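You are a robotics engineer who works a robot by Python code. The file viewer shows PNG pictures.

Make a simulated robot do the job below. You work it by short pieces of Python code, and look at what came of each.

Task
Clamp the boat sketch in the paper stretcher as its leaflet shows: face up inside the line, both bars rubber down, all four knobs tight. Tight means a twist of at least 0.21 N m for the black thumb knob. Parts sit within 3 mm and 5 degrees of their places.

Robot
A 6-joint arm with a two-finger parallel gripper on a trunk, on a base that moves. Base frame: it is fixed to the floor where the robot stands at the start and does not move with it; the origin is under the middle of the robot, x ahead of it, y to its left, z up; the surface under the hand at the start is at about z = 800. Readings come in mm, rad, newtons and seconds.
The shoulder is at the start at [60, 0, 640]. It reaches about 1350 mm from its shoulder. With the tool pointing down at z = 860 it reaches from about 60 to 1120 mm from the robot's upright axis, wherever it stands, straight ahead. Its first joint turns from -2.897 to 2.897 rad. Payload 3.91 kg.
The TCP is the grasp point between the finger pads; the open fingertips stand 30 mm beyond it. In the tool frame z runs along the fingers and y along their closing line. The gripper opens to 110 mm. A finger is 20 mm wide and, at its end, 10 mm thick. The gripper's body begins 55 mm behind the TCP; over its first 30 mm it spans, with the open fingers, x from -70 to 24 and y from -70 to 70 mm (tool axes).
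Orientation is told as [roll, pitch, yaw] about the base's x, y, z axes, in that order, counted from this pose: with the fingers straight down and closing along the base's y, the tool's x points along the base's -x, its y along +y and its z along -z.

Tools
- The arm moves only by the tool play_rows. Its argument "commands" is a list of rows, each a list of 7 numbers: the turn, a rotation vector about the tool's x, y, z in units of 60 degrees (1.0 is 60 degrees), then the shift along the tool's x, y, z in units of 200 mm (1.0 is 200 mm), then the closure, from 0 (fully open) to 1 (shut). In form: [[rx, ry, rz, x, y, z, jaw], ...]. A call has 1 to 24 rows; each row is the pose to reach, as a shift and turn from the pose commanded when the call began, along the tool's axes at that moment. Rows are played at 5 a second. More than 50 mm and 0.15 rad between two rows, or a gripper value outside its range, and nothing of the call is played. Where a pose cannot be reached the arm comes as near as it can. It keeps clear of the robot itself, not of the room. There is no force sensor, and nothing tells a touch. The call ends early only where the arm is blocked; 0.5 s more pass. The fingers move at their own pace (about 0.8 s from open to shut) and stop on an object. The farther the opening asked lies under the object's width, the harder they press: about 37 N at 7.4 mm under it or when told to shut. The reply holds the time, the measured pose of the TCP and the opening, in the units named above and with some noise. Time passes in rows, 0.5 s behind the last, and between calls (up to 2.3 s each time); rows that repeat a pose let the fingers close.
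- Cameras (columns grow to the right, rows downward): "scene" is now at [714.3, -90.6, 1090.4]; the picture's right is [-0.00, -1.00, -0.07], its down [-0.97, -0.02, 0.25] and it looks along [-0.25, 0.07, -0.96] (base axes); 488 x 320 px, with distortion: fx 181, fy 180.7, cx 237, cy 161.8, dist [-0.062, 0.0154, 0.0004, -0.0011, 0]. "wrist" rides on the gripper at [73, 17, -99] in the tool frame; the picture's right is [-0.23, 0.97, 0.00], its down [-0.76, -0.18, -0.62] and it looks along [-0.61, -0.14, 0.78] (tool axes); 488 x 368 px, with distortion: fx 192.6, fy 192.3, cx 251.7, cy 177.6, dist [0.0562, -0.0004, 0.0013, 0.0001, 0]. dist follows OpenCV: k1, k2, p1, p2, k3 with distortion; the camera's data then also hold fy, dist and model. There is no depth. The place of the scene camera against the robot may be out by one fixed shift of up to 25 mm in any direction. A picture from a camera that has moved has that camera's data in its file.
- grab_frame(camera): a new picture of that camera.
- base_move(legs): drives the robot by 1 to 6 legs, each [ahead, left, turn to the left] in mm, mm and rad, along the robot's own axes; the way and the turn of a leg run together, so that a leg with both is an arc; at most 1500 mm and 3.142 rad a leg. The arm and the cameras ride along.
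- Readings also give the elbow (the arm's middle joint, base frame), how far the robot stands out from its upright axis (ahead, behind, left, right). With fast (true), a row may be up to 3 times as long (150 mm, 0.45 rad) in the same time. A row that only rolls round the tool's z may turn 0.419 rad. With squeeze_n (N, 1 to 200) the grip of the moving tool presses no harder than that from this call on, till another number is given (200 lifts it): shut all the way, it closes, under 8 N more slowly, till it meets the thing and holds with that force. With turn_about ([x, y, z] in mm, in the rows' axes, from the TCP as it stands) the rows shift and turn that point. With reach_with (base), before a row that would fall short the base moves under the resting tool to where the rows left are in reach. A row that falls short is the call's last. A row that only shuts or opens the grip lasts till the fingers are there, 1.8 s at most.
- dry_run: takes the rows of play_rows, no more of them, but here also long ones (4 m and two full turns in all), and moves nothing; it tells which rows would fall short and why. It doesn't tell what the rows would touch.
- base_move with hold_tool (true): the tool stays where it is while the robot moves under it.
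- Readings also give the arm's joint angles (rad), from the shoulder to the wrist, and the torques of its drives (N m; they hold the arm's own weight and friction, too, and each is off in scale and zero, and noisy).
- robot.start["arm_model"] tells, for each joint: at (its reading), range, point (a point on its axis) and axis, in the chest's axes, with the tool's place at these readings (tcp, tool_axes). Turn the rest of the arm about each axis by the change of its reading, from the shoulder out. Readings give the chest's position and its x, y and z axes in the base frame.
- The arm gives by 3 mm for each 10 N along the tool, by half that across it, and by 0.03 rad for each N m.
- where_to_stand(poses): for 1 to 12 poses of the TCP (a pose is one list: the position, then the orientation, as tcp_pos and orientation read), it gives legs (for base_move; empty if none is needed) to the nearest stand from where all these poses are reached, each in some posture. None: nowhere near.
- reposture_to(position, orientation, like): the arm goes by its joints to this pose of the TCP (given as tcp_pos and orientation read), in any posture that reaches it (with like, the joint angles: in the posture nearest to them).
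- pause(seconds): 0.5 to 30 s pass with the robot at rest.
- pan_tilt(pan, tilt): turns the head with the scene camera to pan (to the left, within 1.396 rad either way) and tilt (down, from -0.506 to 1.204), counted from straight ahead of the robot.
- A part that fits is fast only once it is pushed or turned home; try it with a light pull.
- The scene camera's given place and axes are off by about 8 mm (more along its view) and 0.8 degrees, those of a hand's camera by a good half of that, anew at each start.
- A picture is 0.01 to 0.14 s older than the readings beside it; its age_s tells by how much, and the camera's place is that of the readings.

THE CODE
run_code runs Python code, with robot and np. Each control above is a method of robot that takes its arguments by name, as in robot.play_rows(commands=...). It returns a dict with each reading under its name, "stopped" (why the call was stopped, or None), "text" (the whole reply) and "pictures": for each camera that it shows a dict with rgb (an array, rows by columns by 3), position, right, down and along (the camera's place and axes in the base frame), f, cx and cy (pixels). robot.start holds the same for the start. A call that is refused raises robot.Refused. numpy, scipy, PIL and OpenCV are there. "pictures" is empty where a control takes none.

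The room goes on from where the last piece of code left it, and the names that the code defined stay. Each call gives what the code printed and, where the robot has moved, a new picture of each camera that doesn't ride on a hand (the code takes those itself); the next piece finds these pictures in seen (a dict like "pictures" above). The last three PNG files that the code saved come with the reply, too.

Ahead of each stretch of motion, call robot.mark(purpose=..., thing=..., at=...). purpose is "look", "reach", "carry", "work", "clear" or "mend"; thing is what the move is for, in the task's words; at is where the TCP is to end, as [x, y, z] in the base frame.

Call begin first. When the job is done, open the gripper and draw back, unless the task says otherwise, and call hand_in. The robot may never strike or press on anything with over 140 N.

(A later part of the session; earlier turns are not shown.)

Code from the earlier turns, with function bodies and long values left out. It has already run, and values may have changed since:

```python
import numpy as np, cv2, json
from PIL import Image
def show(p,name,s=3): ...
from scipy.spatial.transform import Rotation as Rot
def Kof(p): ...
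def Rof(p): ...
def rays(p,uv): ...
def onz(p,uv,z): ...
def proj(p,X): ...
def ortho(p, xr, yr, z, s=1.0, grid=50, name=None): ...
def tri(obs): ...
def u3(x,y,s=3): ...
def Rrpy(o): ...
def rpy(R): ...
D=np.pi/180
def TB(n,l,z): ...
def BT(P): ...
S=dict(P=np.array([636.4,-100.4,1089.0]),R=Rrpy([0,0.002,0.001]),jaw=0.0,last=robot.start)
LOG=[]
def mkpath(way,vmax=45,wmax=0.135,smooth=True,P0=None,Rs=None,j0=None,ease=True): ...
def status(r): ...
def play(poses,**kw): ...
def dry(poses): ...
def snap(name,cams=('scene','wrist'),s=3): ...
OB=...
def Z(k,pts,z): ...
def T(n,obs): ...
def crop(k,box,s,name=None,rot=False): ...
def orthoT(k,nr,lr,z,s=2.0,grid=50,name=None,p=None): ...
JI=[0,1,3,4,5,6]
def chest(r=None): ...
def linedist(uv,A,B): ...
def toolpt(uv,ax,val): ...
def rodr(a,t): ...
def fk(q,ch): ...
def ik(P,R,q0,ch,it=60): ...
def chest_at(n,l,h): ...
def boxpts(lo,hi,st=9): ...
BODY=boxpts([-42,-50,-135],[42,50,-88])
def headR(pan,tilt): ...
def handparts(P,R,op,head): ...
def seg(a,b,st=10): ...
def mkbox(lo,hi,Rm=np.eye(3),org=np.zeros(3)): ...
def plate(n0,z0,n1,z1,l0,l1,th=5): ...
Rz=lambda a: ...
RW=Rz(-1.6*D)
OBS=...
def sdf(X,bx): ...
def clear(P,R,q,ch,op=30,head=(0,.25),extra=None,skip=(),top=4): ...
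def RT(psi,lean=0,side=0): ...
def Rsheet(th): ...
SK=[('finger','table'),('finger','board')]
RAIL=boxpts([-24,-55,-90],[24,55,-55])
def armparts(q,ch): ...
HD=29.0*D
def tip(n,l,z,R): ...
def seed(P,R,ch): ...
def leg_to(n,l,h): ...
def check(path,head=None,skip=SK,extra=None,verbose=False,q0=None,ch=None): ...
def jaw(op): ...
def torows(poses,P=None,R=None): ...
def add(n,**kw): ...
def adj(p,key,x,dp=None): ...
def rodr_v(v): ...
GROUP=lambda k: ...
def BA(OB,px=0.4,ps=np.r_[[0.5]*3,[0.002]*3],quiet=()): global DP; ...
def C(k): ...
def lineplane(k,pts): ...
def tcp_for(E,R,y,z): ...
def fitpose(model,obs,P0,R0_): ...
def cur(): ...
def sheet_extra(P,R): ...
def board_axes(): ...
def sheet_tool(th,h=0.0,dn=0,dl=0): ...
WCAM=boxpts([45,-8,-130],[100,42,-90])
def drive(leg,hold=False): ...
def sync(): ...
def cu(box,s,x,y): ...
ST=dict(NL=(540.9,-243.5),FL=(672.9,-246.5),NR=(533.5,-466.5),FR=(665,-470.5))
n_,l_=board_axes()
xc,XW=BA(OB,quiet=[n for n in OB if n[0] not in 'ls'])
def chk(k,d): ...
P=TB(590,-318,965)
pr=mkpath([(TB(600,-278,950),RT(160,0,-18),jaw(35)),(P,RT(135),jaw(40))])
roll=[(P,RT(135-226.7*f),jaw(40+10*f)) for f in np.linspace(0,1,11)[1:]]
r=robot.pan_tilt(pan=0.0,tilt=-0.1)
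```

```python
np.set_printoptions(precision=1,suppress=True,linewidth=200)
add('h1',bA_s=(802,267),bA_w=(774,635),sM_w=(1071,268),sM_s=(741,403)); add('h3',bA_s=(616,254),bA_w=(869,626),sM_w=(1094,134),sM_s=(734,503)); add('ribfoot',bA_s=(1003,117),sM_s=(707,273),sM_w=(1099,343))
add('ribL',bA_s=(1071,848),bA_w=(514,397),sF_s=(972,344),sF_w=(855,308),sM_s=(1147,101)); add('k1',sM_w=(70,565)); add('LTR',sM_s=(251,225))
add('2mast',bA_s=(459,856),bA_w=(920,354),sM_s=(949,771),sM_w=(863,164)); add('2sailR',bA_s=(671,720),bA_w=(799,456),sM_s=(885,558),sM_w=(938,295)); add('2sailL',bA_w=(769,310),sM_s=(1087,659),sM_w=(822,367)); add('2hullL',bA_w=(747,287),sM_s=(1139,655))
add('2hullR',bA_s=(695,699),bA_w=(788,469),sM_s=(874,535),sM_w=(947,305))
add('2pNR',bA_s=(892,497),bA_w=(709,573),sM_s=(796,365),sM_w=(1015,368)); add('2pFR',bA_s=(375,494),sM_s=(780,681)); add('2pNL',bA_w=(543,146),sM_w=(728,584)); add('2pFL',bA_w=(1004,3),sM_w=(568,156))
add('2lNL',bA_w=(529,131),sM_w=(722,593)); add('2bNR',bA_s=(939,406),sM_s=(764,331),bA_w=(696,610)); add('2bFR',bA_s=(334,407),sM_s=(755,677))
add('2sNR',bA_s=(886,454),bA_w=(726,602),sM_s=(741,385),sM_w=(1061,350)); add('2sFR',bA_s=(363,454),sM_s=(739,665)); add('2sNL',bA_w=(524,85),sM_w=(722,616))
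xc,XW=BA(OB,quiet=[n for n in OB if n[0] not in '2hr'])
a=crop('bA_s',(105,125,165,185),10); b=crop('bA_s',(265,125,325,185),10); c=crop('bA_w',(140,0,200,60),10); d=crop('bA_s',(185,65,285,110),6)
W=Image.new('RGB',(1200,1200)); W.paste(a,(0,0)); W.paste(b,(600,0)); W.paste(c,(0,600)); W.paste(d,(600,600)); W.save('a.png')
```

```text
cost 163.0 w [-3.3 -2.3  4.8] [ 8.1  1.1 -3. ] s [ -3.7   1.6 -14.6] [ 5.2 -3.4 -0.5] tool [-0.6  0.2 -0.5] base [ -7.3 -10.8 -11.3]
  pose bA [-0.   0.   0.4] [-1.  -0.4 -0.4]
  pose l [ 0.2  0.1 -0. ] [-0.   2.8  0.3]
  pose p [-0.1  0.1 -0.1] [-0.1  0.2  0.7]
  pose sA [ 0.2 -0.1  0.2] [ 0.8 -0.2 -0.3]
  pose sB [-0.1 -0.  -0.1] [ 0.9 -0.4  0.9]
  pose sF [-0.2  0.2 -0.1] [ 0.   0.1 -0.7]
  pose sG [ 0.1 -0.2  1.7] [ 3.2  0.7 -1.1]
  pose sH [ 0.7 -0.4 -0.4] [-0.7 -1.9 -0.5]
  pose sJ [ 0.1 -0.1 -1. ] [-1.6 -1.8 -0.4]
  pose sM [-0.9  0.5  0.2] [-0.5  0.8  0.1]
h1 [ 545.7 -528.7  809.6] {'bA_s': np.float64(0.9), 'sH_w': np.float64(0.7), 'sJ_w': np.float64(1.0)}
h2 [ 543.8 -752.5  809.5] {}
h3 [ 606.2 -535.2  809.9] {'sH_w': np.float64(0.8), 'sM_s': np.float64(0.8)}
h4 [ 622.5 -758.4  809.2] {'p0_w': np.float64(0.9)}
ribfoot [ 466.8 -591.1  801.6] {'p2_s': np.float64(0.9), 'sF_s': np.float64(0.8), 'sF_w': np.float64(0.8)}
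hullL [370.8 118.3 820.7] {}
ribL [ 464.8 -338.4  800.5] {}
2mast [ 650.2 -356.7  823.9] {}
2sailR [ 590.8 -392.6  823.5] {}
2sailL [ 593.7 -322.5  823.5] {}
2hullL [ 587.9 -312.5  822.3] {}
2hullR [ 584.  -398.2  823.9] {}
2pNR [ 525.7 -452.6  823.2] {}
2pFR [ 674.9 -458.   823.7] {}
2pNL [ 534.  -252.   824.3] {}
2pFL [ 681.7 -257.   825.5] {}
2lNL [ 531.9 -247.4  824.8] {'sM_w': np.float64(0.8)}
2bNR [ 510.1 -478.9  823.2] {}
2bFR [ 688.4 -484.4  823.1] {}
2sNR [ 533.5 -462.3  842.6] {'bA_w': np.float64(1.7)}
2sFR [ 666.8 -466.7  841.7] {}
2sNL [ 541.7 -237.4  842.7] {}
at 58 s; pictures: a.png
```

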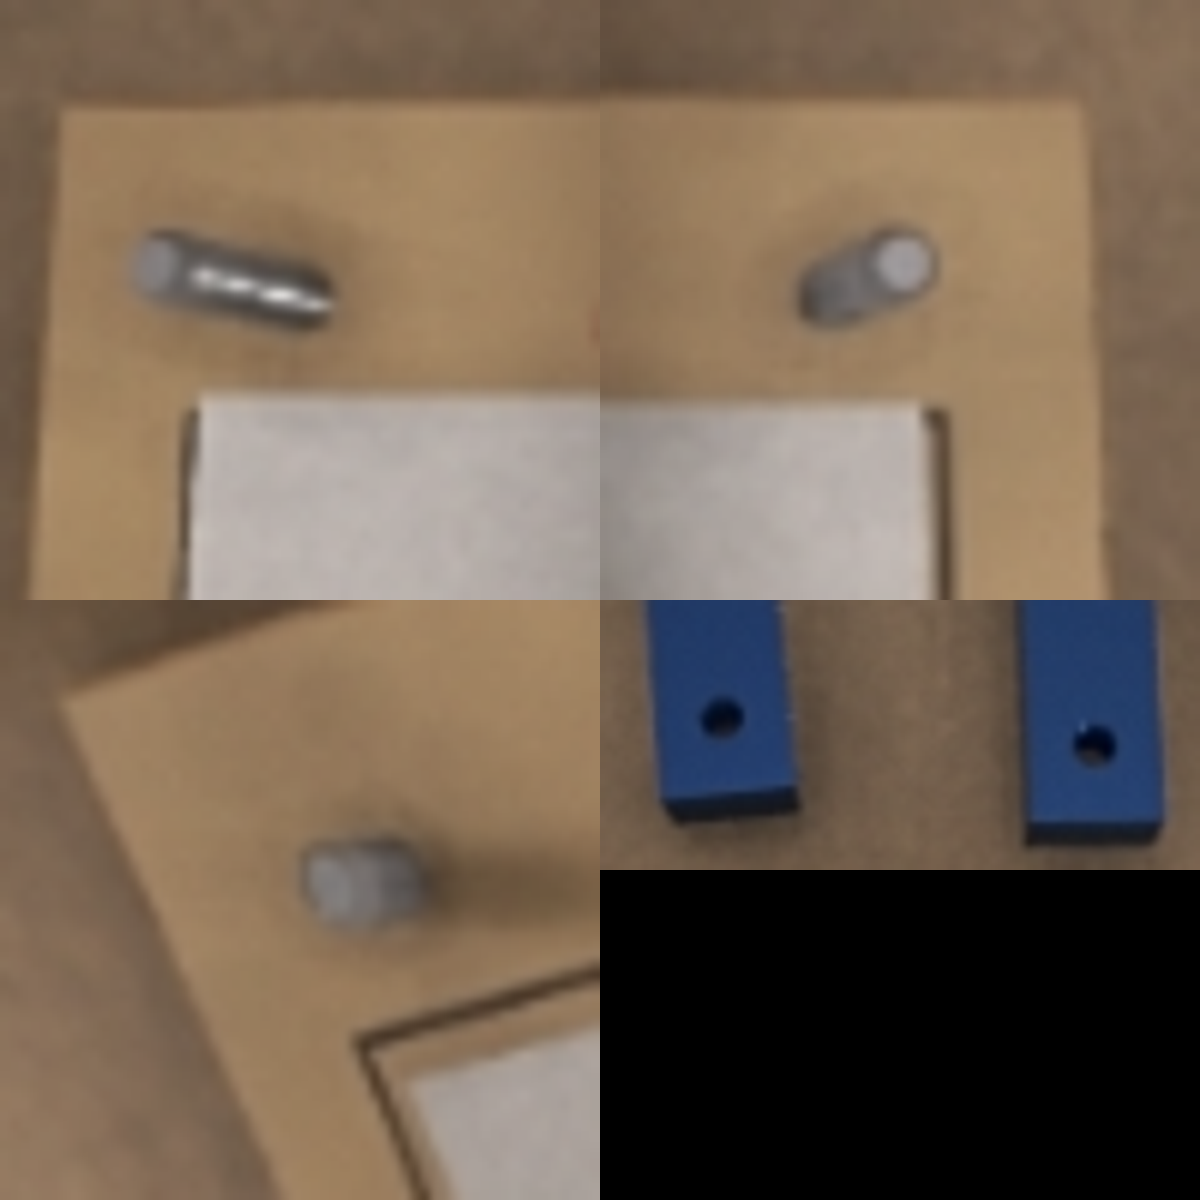

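```python
np.set_printoptions(precision=2,suppress=True,linewidth=200)
Rb=RT(-91.7)
pp=mkpath([(TB(603,-322,872),Rb,jaw(50)),(TB(603,-322,857),Rb,jaw(50),15),(TB(603,-322,852),Rb,jaw(50),3)],vmax=40)
check(pp,skip=SK)
robot.mark(purpose="reach",thing="boat sketch",at=list(map(float,pp[-1][0])))
r=play(pp); snap('bB'); print(r['stands out'])
```

```text
rows 6 worst [((29, 5), ('fore', 'leaf1')), ((43, 5), ('head', 'sNR')), ((44, 5), ('head', 'sFR')), ((49, 5), ('head', 'board')), ((71, 3), ('finger', 'sNL')), ((72, 4), ('finger', 'sFL')), ((78, 1), ('wrist', 'wall'))] q end [ 0.55  0.01  1.97 -0.    1.16  1.02]
t 59.2 tcp [683.2, 30.3, 856.7] ori [0.003, 0.002, -1.066] open 49.8 | meas-cmd [0.3 0.5 4.7] [ 3. -2.  0.] mrad | stopped None
   q [0.552, 0.0, 0.0, 1.97, 0.003, 1.169, 1.016] tau [0.62, -21.24, 0.22, -13.31, -0.28, 0.39, -0.08]
[614.0, 305.0, 305.0, 433.0]
at 59 s; pictures: scene, scene.png, wrist.png
```

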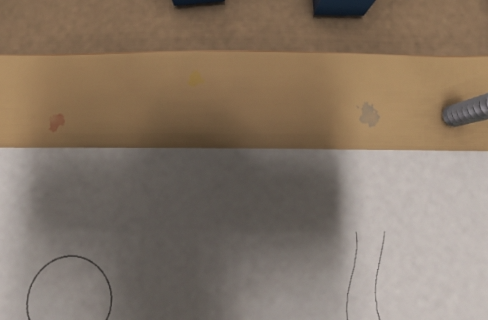

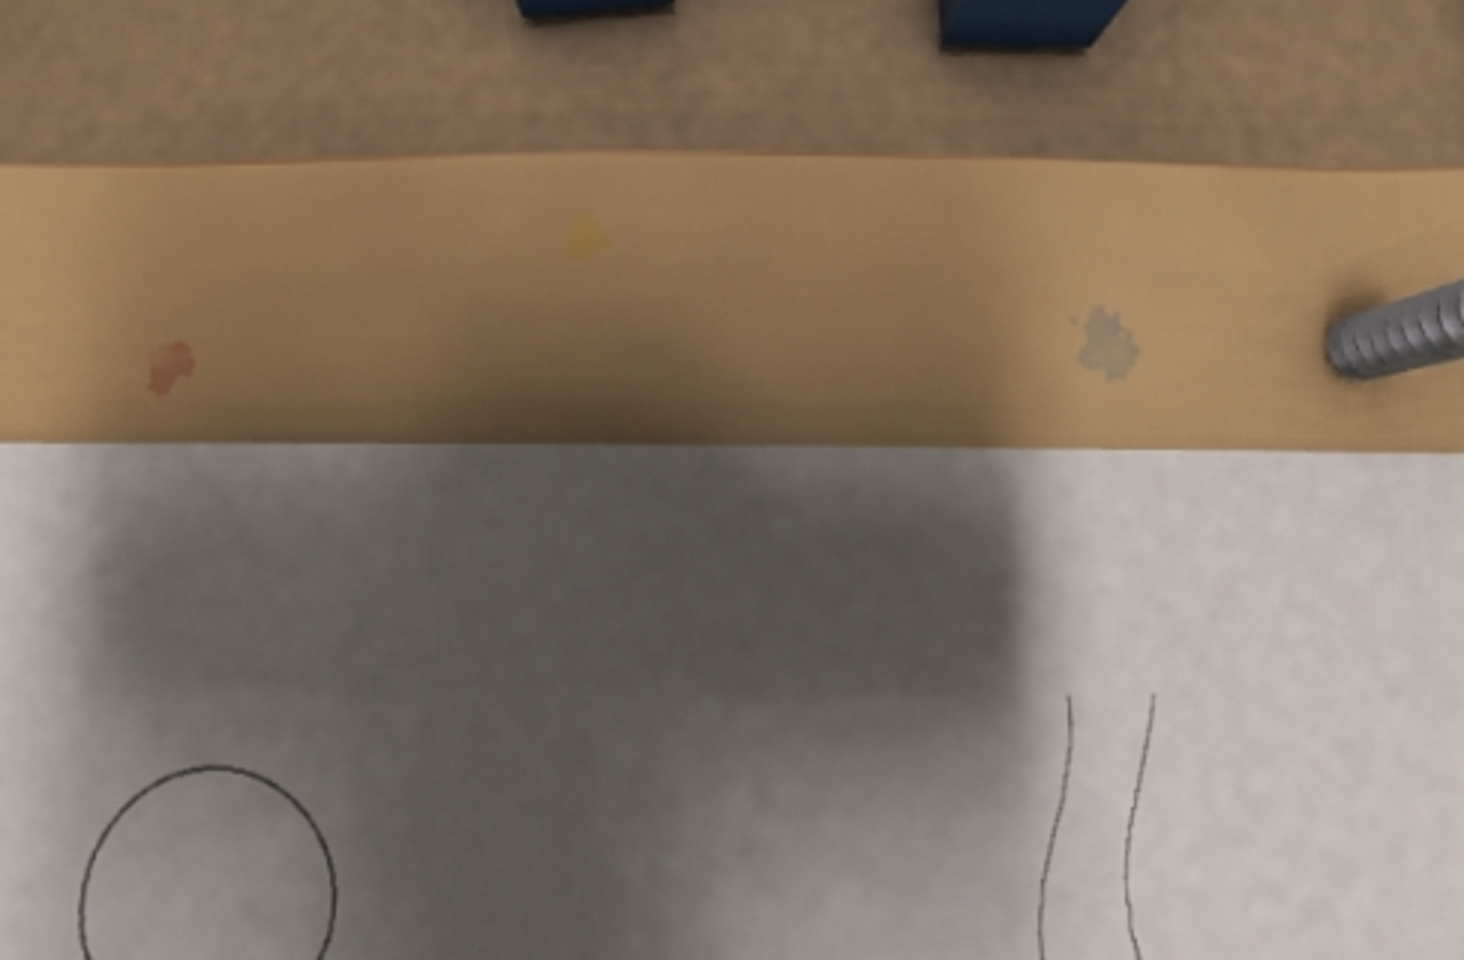

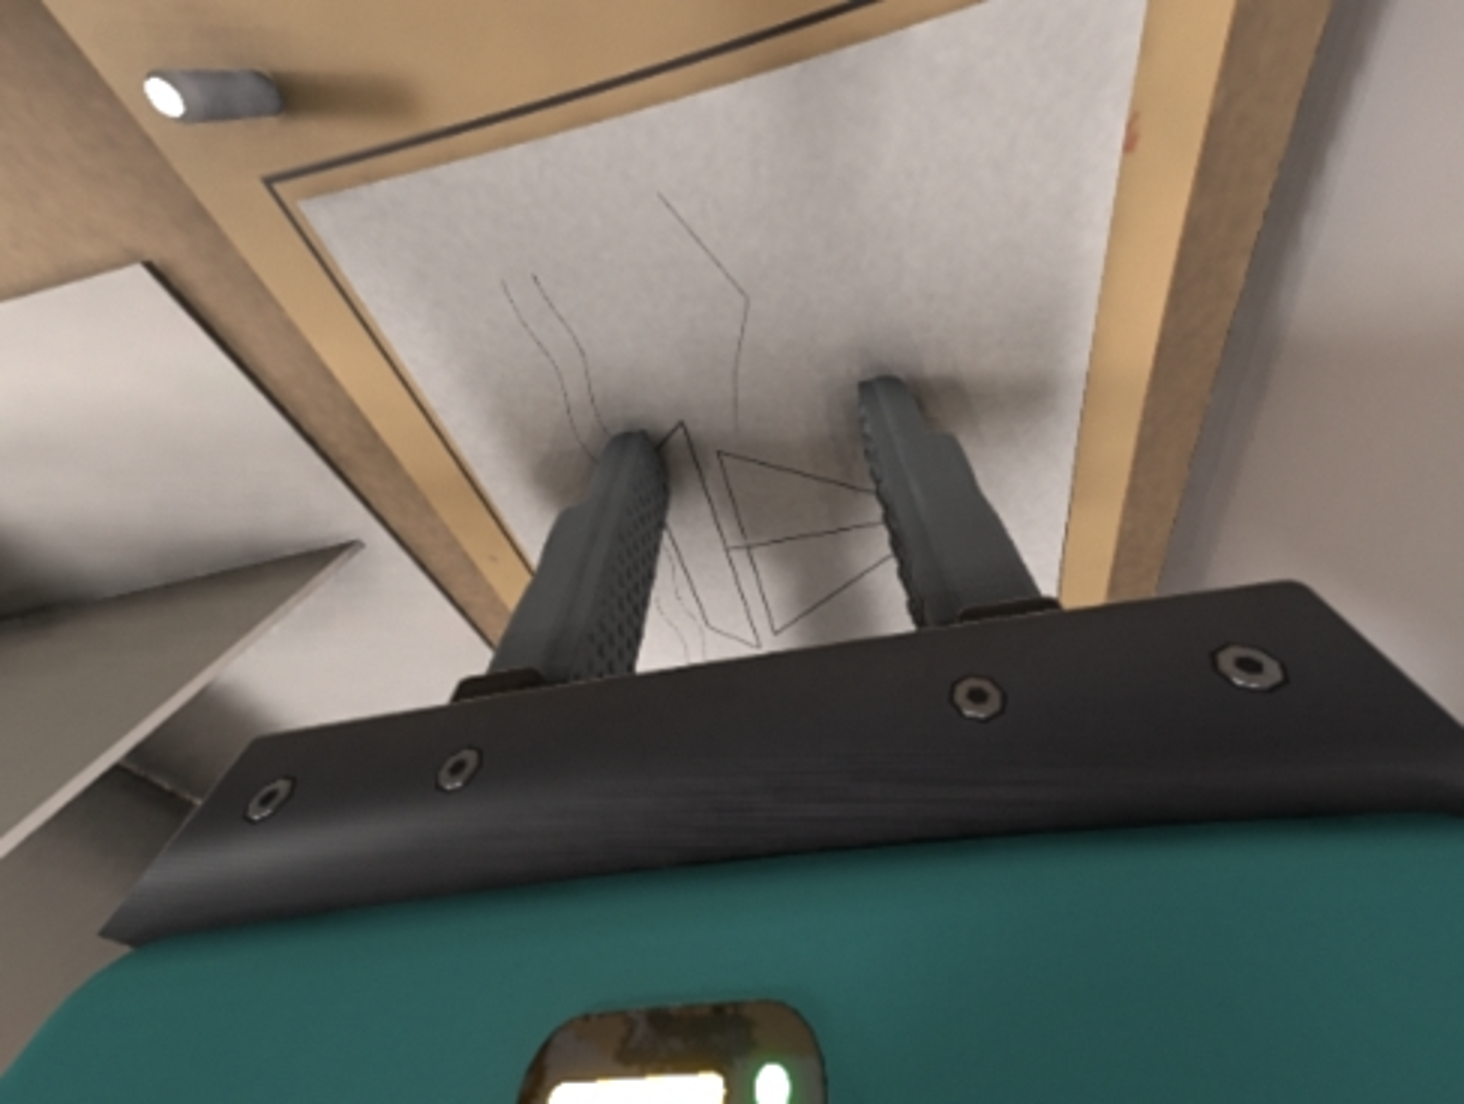

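```python
def gaps(tag,pw,ps):
    pass
P=S['P']; P1=P+[0,0,2.2]; d=3.6*l_-1.0*n_
robot.mark(purpose="work",thing="boat sketch",at=list(map(float,P1+d)))
r=play([(P1,Rb,jaw(50)),(P1+d/2,Rb,jaw(50)),(P1+d,Rb,jaw(50)),(P1+d,Rb,jaw(50))]); snap('bC')
```

```text
t 60.2 tcp [681.2, 31.8, 856.3] ori [0.002, -0.001, -1.065] open 49.9 | meas-cmd [ 0.9 -0.7  2.1] [ 0. -2.  1.] mrad | stopped None
   q [0.548, -0.005, 0.0, 1.976, 0.002, 1.169, 1.021] tau [0.25, -23.75, 0.09, -14.62, 0.27, 0.41, 0.07]
at 60 s; pictures: scene, scene.png, wrist.png
```

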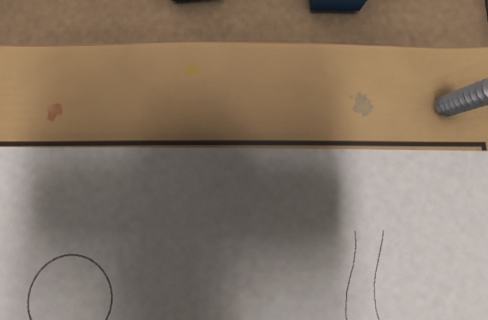

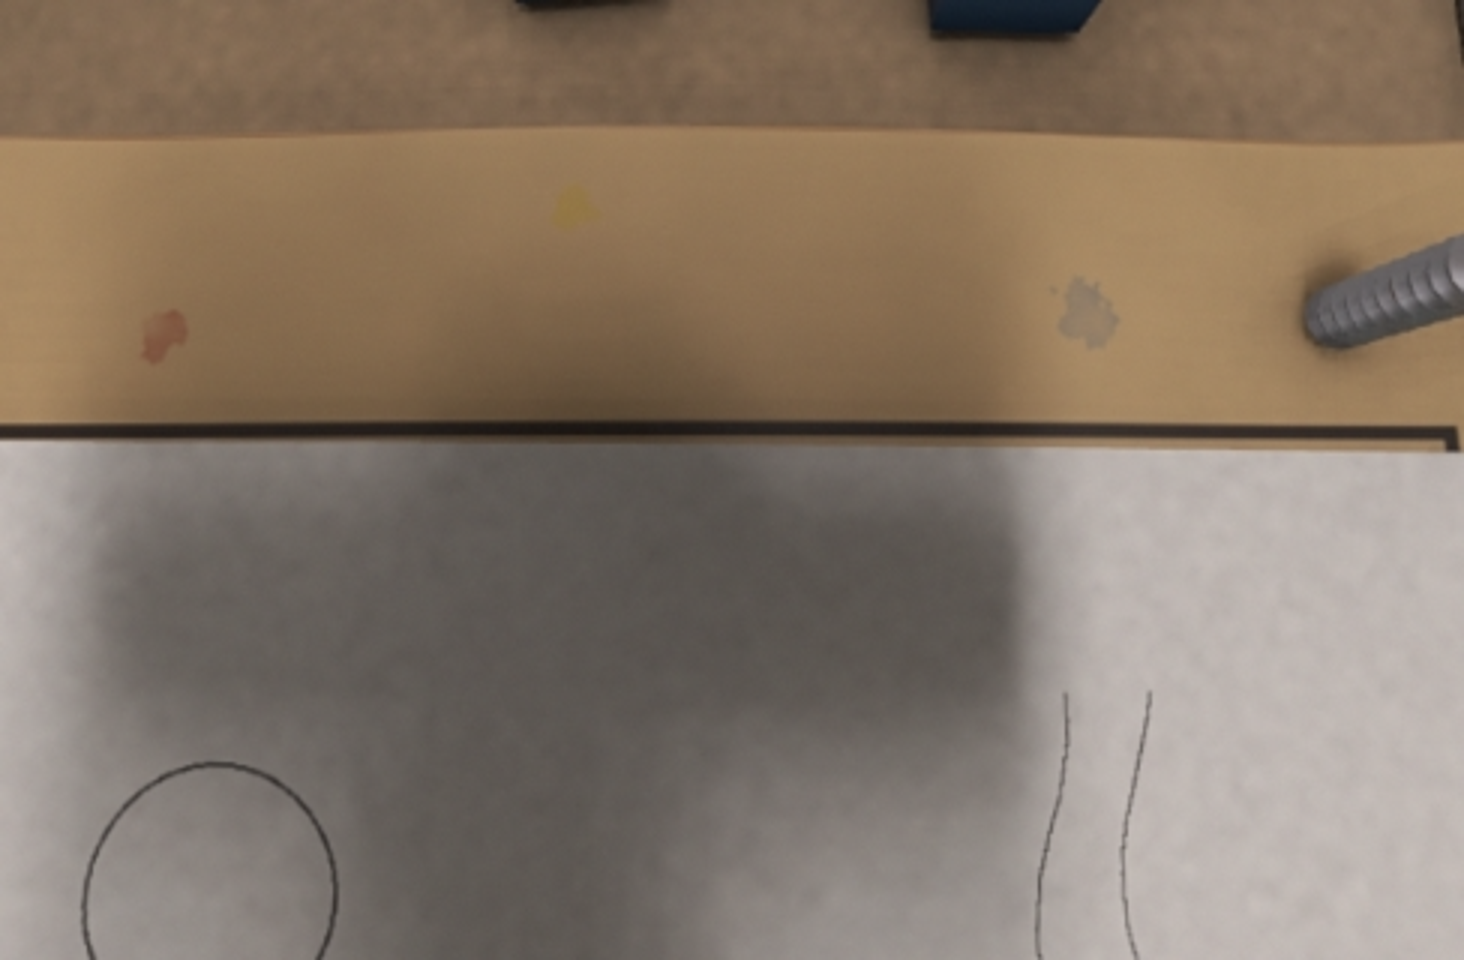

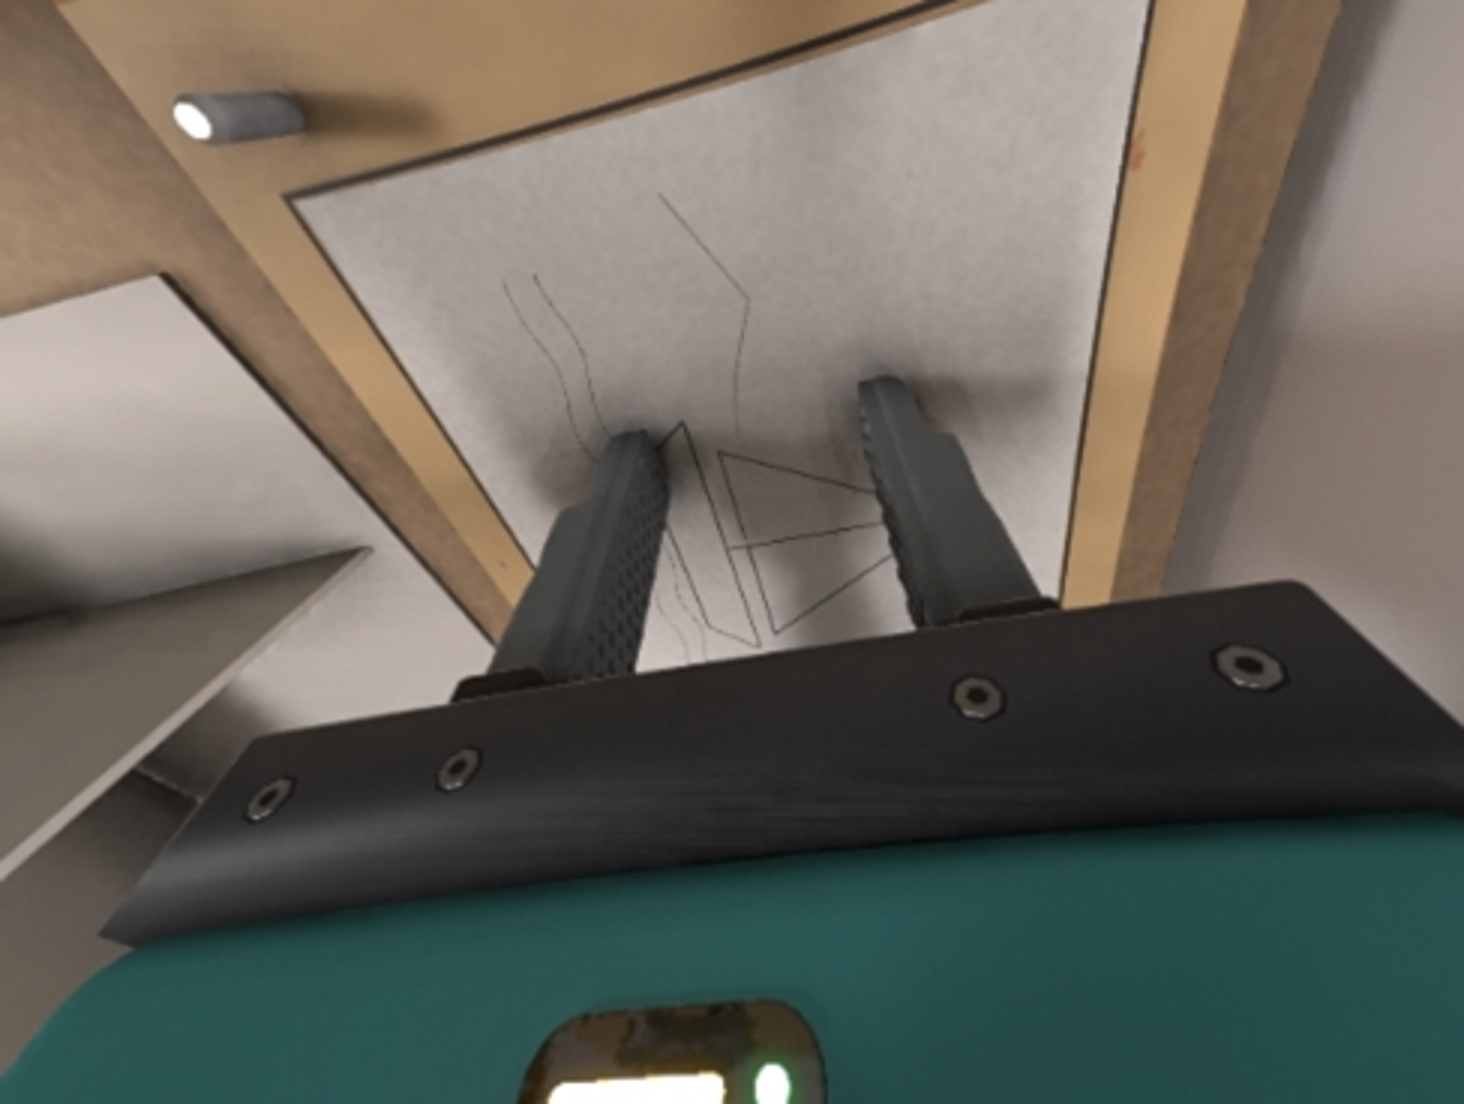

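```python
TIPZ=33.2
HEAD=np.r_[boxpts([-10,-25,-25],[90,25,36]),boxpts([82,-47,5],[112,47,37])]
def handparts(P,R,op,head):
    f=np.r_[boxpts([-10,op/2,3],[10,op/2+10,TIPZ]),boxpts([-10,op/2,-55],[10,op/2+17,3])]; f=np.r_[f,f*[1,-1,1]]
    return {k:(v@R.T+P,0) for k,v in dict(finger=f,rail=RAIL,body=BODY,wcam=WCAM,head=HEAD@headR(*head)+[-89,0,-128]).items()}
def armparts(q,ch):
    pts,axs,t,R=fk(q,ch); e=(pts[3]-pts[4])/np.linalg.norm(pts[3]-pts[4]); u=(pts[2]-pts[1])/np.linalg.norm(pts[2]-pts[1])
    return dict(upper=(seg(pts[1],pts[1]+u*260),56),upper2=(seg(pts[1]+u*260,pts[2]),47),fore=(seg(pts[4],pts[4]+e*300),41),fore2=(seg(pts[4]+e*330,pts[4]+e*545),54),wrist=(seg(pts[4]-axs[4]*12,pts[4]+axs[4]*12),58),flange=(seg(pts[4],pts[5]),42))
OBS['leaf1']=plate(282,804,435,1064,-677,-255)
def tip(n,l,z,R): return TB(n,l,z)-TIPZ*R[:,2]
SKB=SK+[('finger','barN'),('finger','barF'),('finger','sNL'),('finger','sFL')]
def ev(nme,P,R,op=30,head=None,top=3):
    q,ok=seed(P,R,chest()); print('  ',nme,ok,q[JI],clear(P,R,q,chest(),op=op,head=head or S['last']['head pan, tilt'],skip=SKB,top=top))
for lam in (0,10,15,20):
    print('lean left',lam); dz=1.5+10*np.sin(lam*D)
    R=RT(-85.8,-lam); ev('pick far',tip(612,-615,800+dz,R),R)
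    R=RT(-92,-lam); ev('put near',tip(539,-318,824+dz,R),R)
    R=RT(-92,-lam,-2); ev('put far',tip(672,-322,824+dz,R),R)
for sd in (12,15,18,22):
    R=RT(-90.5,0,sd); ev('pick near %d'%sd,tip(545,-605,803+sd/4,R),R)
w=C('bC_w'); Pm,Rm=cur()
for lam in (0,10,15):
    Rl=Rot.from_euler('y',lam*D).as_matrix()
    for x in (70,80,90): print(lam,x,proj(w,Pm+Rm@(np.array([0,0,TIPZ])+RT(0,-lam).T@RT(0)@np.array([x,0,-6]))))
```

```text
lean left 0
   pick far True [ 0.86  0.35  1.57 -0.    1.23  0.6 ] [(17, 'upper2', 'bottle'), (26, 'fore', 'leaf1'), (35, 'fore2', 'leaf1')]
   put near True [ 0.61 -0.09  2.06 -0.    1.17  0.96] [(7, 'fore', 'leaf1'), (34, 'wrist', 'leaf1'), (37, 'head', 'sNR')]
   put far True [0.5  0.09 1.87 0.02 1.15 1.07] [(15, 'wrist', 'wall'), (18, 'rail', 'wall'), (24, 'body', 'wall')]
lean left 10
   pick far True [ 0.83  0.29  1.65 -0.12  1.06  0.69] [(26, 'fore', 'leaf1'), (28, 'upper2', 'bottle'), (43, 'fore2', 'leaf1')]
   put near True [ 0.54 -0.13  2.1  -0.17  1.08  1.11] [(12, 'fore', 'leaf1'), (37, 'wrist', 'leaf1'), (49, 'finger', 'ribL')]
   put far True [ 0.44  0.06  1.91 -0.16  1.08  1.21] [(16, 'wrist', 'wall'), (18, 'rail', 'wall'), (24, 'body', 'wall')]
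lean left 15
   pick far True [ 0.82  0.27  1.69 -0.19  0.98  0.74] [(24, 'fore', 'leaf1'), (33, 'upper2', 'bottle'), (46, 'fore2', 'leaf1')]
   put near True [ 0.51 -0.14  2.12 -0.27  1.05  1.19] [(19, 'fore', 'leaf1'), (39, 'wrist', 'leaf1'), (50, 'finger', 'ribL')]
   put far True [ 0.41  0.05  1.93 -0.26  1.05  1.28] [(17, 'wrist', 'wall'), (18, 'rail', 'wall'), (24, 'body', 'wall')]
lean left 20
   pick far True [ 0.8   0.25  1.73 -0.27  0.9   0.81] [(21, 'fore', 'leaf1'), (38, 'upper2', 'bottle'), (47, 'fore2', 'leaf1')]
   put near True [ 0.47 -0.15  2.14 -0.37  1.02  1.28] [(29, 'fore', 'leaf1'), (41, 'wrist', 'leaf1'), (51, 'finger', 'ribL')]
   put far True [ 0.37  0.04  1.95 -0.37  1.02  1.37] [(18, 'rail', 'wall'), (18, 'wrist', 'wall'), (24, 'body', 'wall')]
   pick near 12 True [ 0.87  0.32  1.61 -0.17  1.35  0.72] [(21, 'fore', 'leaf1'), (26, 'upper2', 'bottle'), (37, 'head', 'barF')]
   pick near 15 True [ 0.86  0.33  1.6  -0.21  1.39  0.74] [(21, 'upper2', 'bottle'), (24, 'fore', 'leaf1'), (35, 'head', 'barF')]
   pick near 18 True [ 0.85  0.35  1.58 -0.24  1.42  0.76] [(15, 'upper2', 'bottle'), (26, 'fore', 'leaf1'), (32, 'fore2', 'leaf1')]
   pick near 22 True [ 0.84  0.37  1.56 -0.29  1.48  0.78] [(8, 'upper2', 'bottle'), (27, 'fore2', 'leaf1'), (28, 'fore', 'leaf1')]
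0 70 [[223.87  29.12]]
0 80 [[216.56   0.48]]
0 90 [[207.88 -33.59]]
10 70 [[222.5   36.44]]
10 80 [[213.88   6.08]]
10 90 [[203.14 -31.89]]
15 70 [[222.36  42.8 ]]
15 80 [[213.25  12.54]]
15 90 [[201.59 -26.2 ]]
at 60 s; pictures: none, as the robot has not moved
```

```python
LAM=14
hA,hB=BT(XW['h3']),BT(XW['h4']); u=(hB-hA)[:2]; u/=np.linalg.norm(u); psi=np.degrees(np.arctan2(u[1],u[0])); g=hA[:2]+72*u; print(psi,g)
Rg=RT(psi,-LAM); Pg=tip(g[0],g[1],800+1.8+10*np.sin(LAM*D),Rg)
P=S['P']
pa=[(P+[0,0,10],Rb,jaw(50))]
pa+=mkpath([(P+TB(0,-10,45),Rb,jaw(46)),(TB(608,-450,915),RT(-89,-7),jaw(40)),(Pg+TB(0,25,55),Rg,jaw(36)),(Pg+[0,0,22],Rg,jaw(36),30)],P0=pa[0][0])
check(pa,skip=SK); r=dry(pa)
if 'every row is in reach' in r['text']:
    robot.mark(purpose="reach",thing="first bar",at=list(map(float,Pg)))
    r=play(pa); snap('bD'); print(r['stands out'])
```

```text
-85.83189149186063 [ 611.44 -606.99]
rows 10 worst [((17, 9), ('finger', 'barF')), ((31, 9), ('finger', 'barN')), ((36, 9), ('fore', 'leaf1')), ((37, 9), ('upper2', 'bottle')), ((45, 0), ('head', 'sNR')), ((45, 5), ('finger', 'sFR')), ((46, 0), ('head', 'sFR'))] q end [ 0.81  0.25  1.67 -0.17  1.03  0.73]
every row is in reach
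t 63.3 tcp [829.7, -201.4, 859.0] ori [0.003, -0.242, -0.969] open 35.5 | meas-cmd [-1.   3.2  0.6] [ 4. -1. -4.] mrad | stopped None
   q [0.812, 0.243, 0.0, 1.677, -0.171, 1.03, 0.735] tau [0.99, -40.82, 0.04, -18.89, -0.37, -0.06, -0.07]
[628.0, 305.0, 305.0, 693.0]
at 63 s; pictures: scene, scene.png, wrist.png
```

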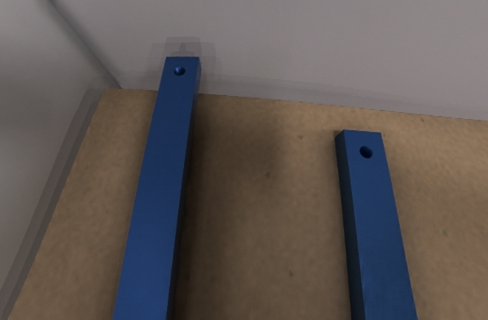

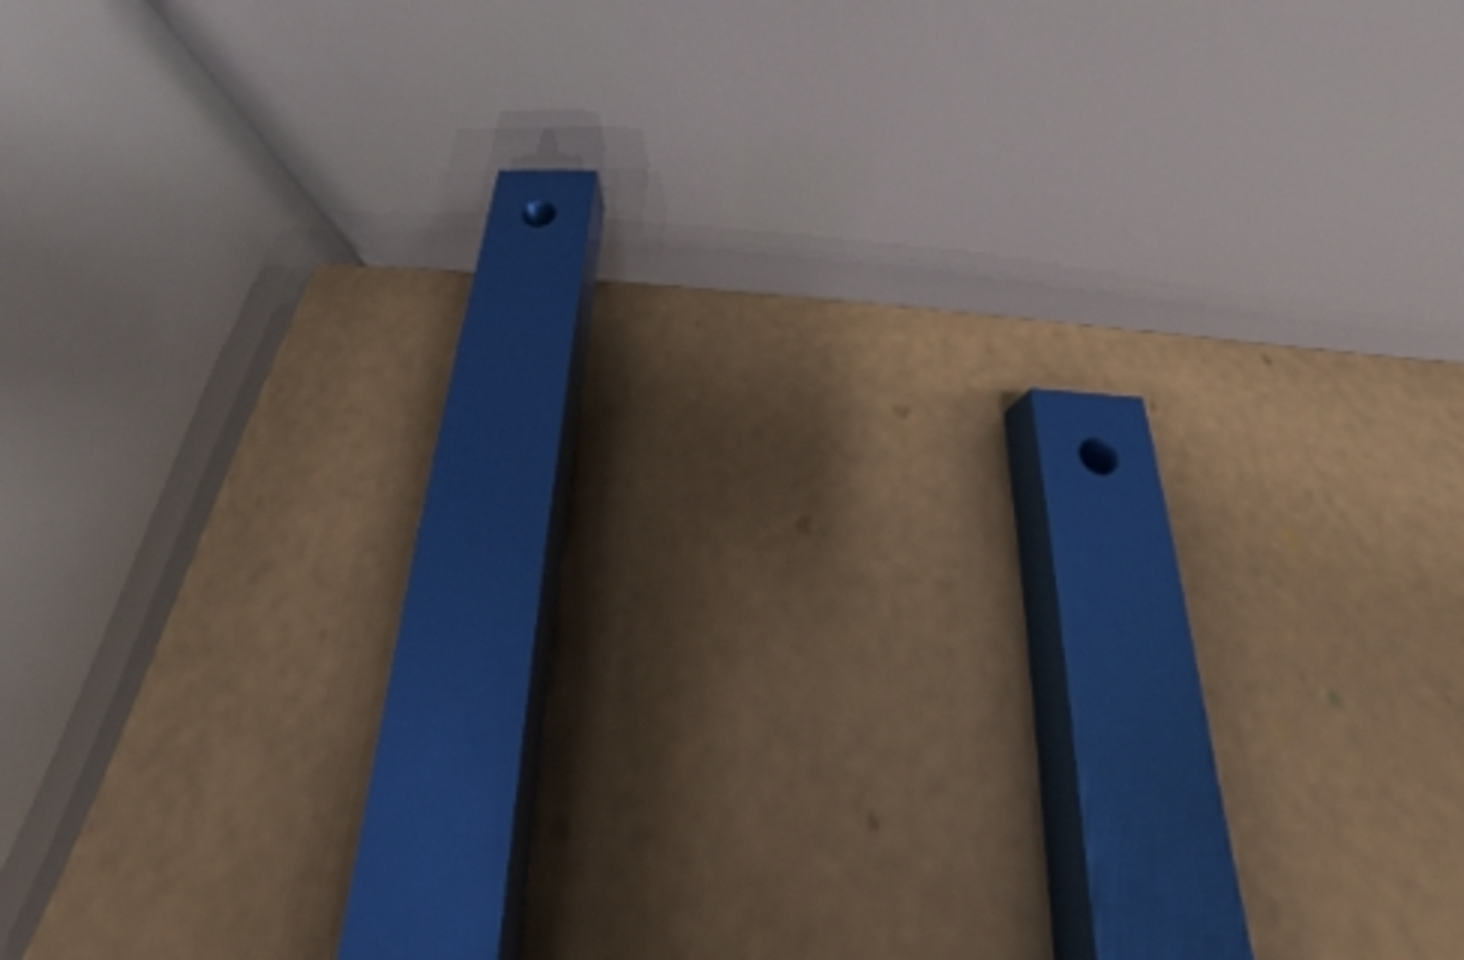

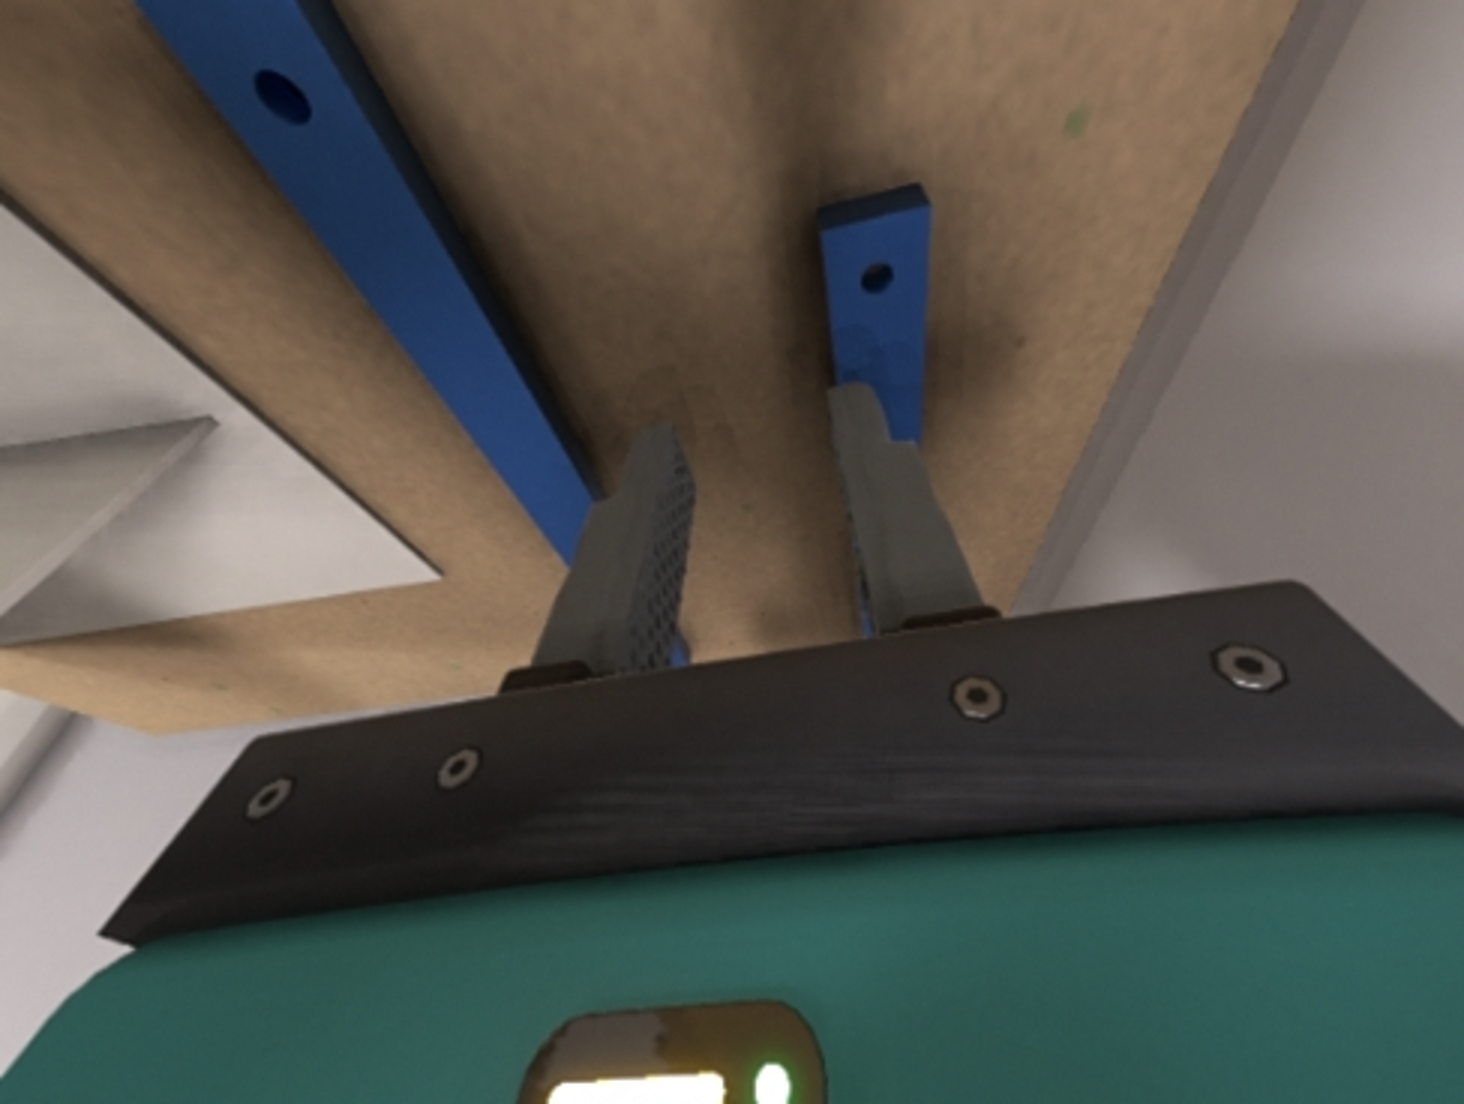

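```python
zb=809.7
print('near holes',Z('bD_w',[(283,97)],zb),Z('bD_s',[(1098,456)],zb),'was',BT(XW['h1']),BT(XW['h2']))
hL=Z('bD_w',[(877,277)],zb)[0]; hR=Z('bD_s',[(539,213)],zb)[0]; print('far holes',hL,hR,np.linalg.norm(hL-hR))
print('far bar edges',Z('bD_s',[(499,171),(597,171),(337,958),(500,958)],zb),Z('bD_w',[(822,230),(930,203)],zb))
print('table corner',Z('bD_s',[(315,264),(1460,360),(20,958)],800))
print(LOG[-1]['text'])
```

```text
near holes [[ 543.67 -529.1   809.7 ]] [[ 543.06 -752.65  809.7 ]] was [ 545.74 -528.66  809.56] [ 543.76 -752.53  809.48]
far holes [ 642.55 -577.54  809.7 ] [ 653.16 -801.27  809.7 ] 223.98377431994197
far bar edges [[ 664.49 -813.19  809.7 ]
 [ 642.56 -814.2   809.7 ]
 [ 658.8  -670.36  809.7 ]
 [ 636.42 -672.32  809.7 ]] [[ 631.03 -565.08  809.7 ]
 [ 652.87 -564.08  809.7 ]]
table corner [[ 707.75 -793.8   800.  ]
 [ 447.25 -786.88  800.  ]
 [ 711.89 -662.76  800.  ]]
t: 63.3
tcp_pos: [829.7, -201.4, 859.0]
orientation: [0.003, -0.242, -0.969]
opening: 35.5
joint angles: [0.812, 0.243, 0.0, 1.677, -0.171, 1.03, 0.735]
joint torques: [0.99, -40.82, 0.04, -18.89, -0.37, -0.06, -0.07]
elbow: [294.5, -1.8, 1202.0]
joints allow a turn about the tool's z of: [2.269, -3.665]
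robot x, y, heading: [63.2, 26.3, 0.507]
stands out: [628.0, 305.0, 305.0, 693.0]
chest position: [116.1, 54.6, 638.9]
chest axes: [[0.8758, 0.4827, -0.0031], [-0.4827, 0.8758, 0.0023], [0.0039, -0.0005, 1.0]]
head pan, tilt: [-0.002, -0.098]
at 63 s; pictures: none, as the robot has not moved
```

```python
OBS['wallR']=mkbox([-2000,-100,0],[500,0,2500],RW,[650,-822,0])
hA=np.array([643.4,-577.5]); hB=np.array([653.6,-801.3]); u=(hB-hA)/np.linalg.norm(hB-hA); psi=np.degrees(np.arctan2(u[1],u[0])); g=hA+72*u; print(psi,g)
OBS['barF']=mkbox([-11,-124,800],[11,124,809.7],Rz((psi+90)*D),np.r_[(hA+hB)/2,0])
Rg=RT(psi,-LAM); Pg=tip(g[0],g[1],800+1.8+10*np.sin(LAM*D),Rg)
check([(Pg,Rg,jaw(36))],skip=SK)
pa=mkpath([(Pg+[0,0,20],Rg,jaw(38))],vmax=30)
check(pa,skip=SK); r=dry(pa)
if 'every row is in reach' in r['text']:
    robot.mark(purpose="reach",thing="first bar",at=list(map(float,Pg)))
    r=play(pa); snap('bE'); print(r['stands out'])
```

```text
-87.39047005102924 [ 646.68 -649.43]
rows 1 worst [((7, 0), ('finger', 'barF')), ((9, 0), ('upper2', 'bottle')), ((25, 0), ('wrist', 'wall')), ((31, 0), ('fore2', 'leaf1')), ((31, 0), ('head', 'wall')), ((32, 0), ('rail', 'wall'))] q end [ 0.81  0.35  1.57 -0.18  1.04  0.76]
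rows 2 worst [((12, 1), ('upper2', 'bottle')), ((13, 0), ('finger', 'barF')), ((25, 1), ('wrist', 'wall')), ((31, 1), ('head', 'wall')), ((32, 1), ('rail', 'wall')), ((36, 1), ('body', 'wall')), ((40, 0), ('fore', 'leaf1'))] q end [ 0.81  0.34  1.54 -0.18  1.07  0.75]
every row is in reach
t 64.5 tcp [880.6, -221.5, 855.4] ori [-0.002, -0.239, -0.987] open 38.1 | meas-cmd [-2.2  1.6 -1. ] [3. 5. 4.] mrad | stopped None
   q [0.815, 0.335, 0.0, 1.552, -0.169, 1.07, 0.745] tau [2.0, -46.62, 0.22, -19.42, -0.33, -0.1, 0.01]
[664.0, 305.0, 305.0, 736.0]
at 65 s; pictures: scene, scene.png, wrist.png
```

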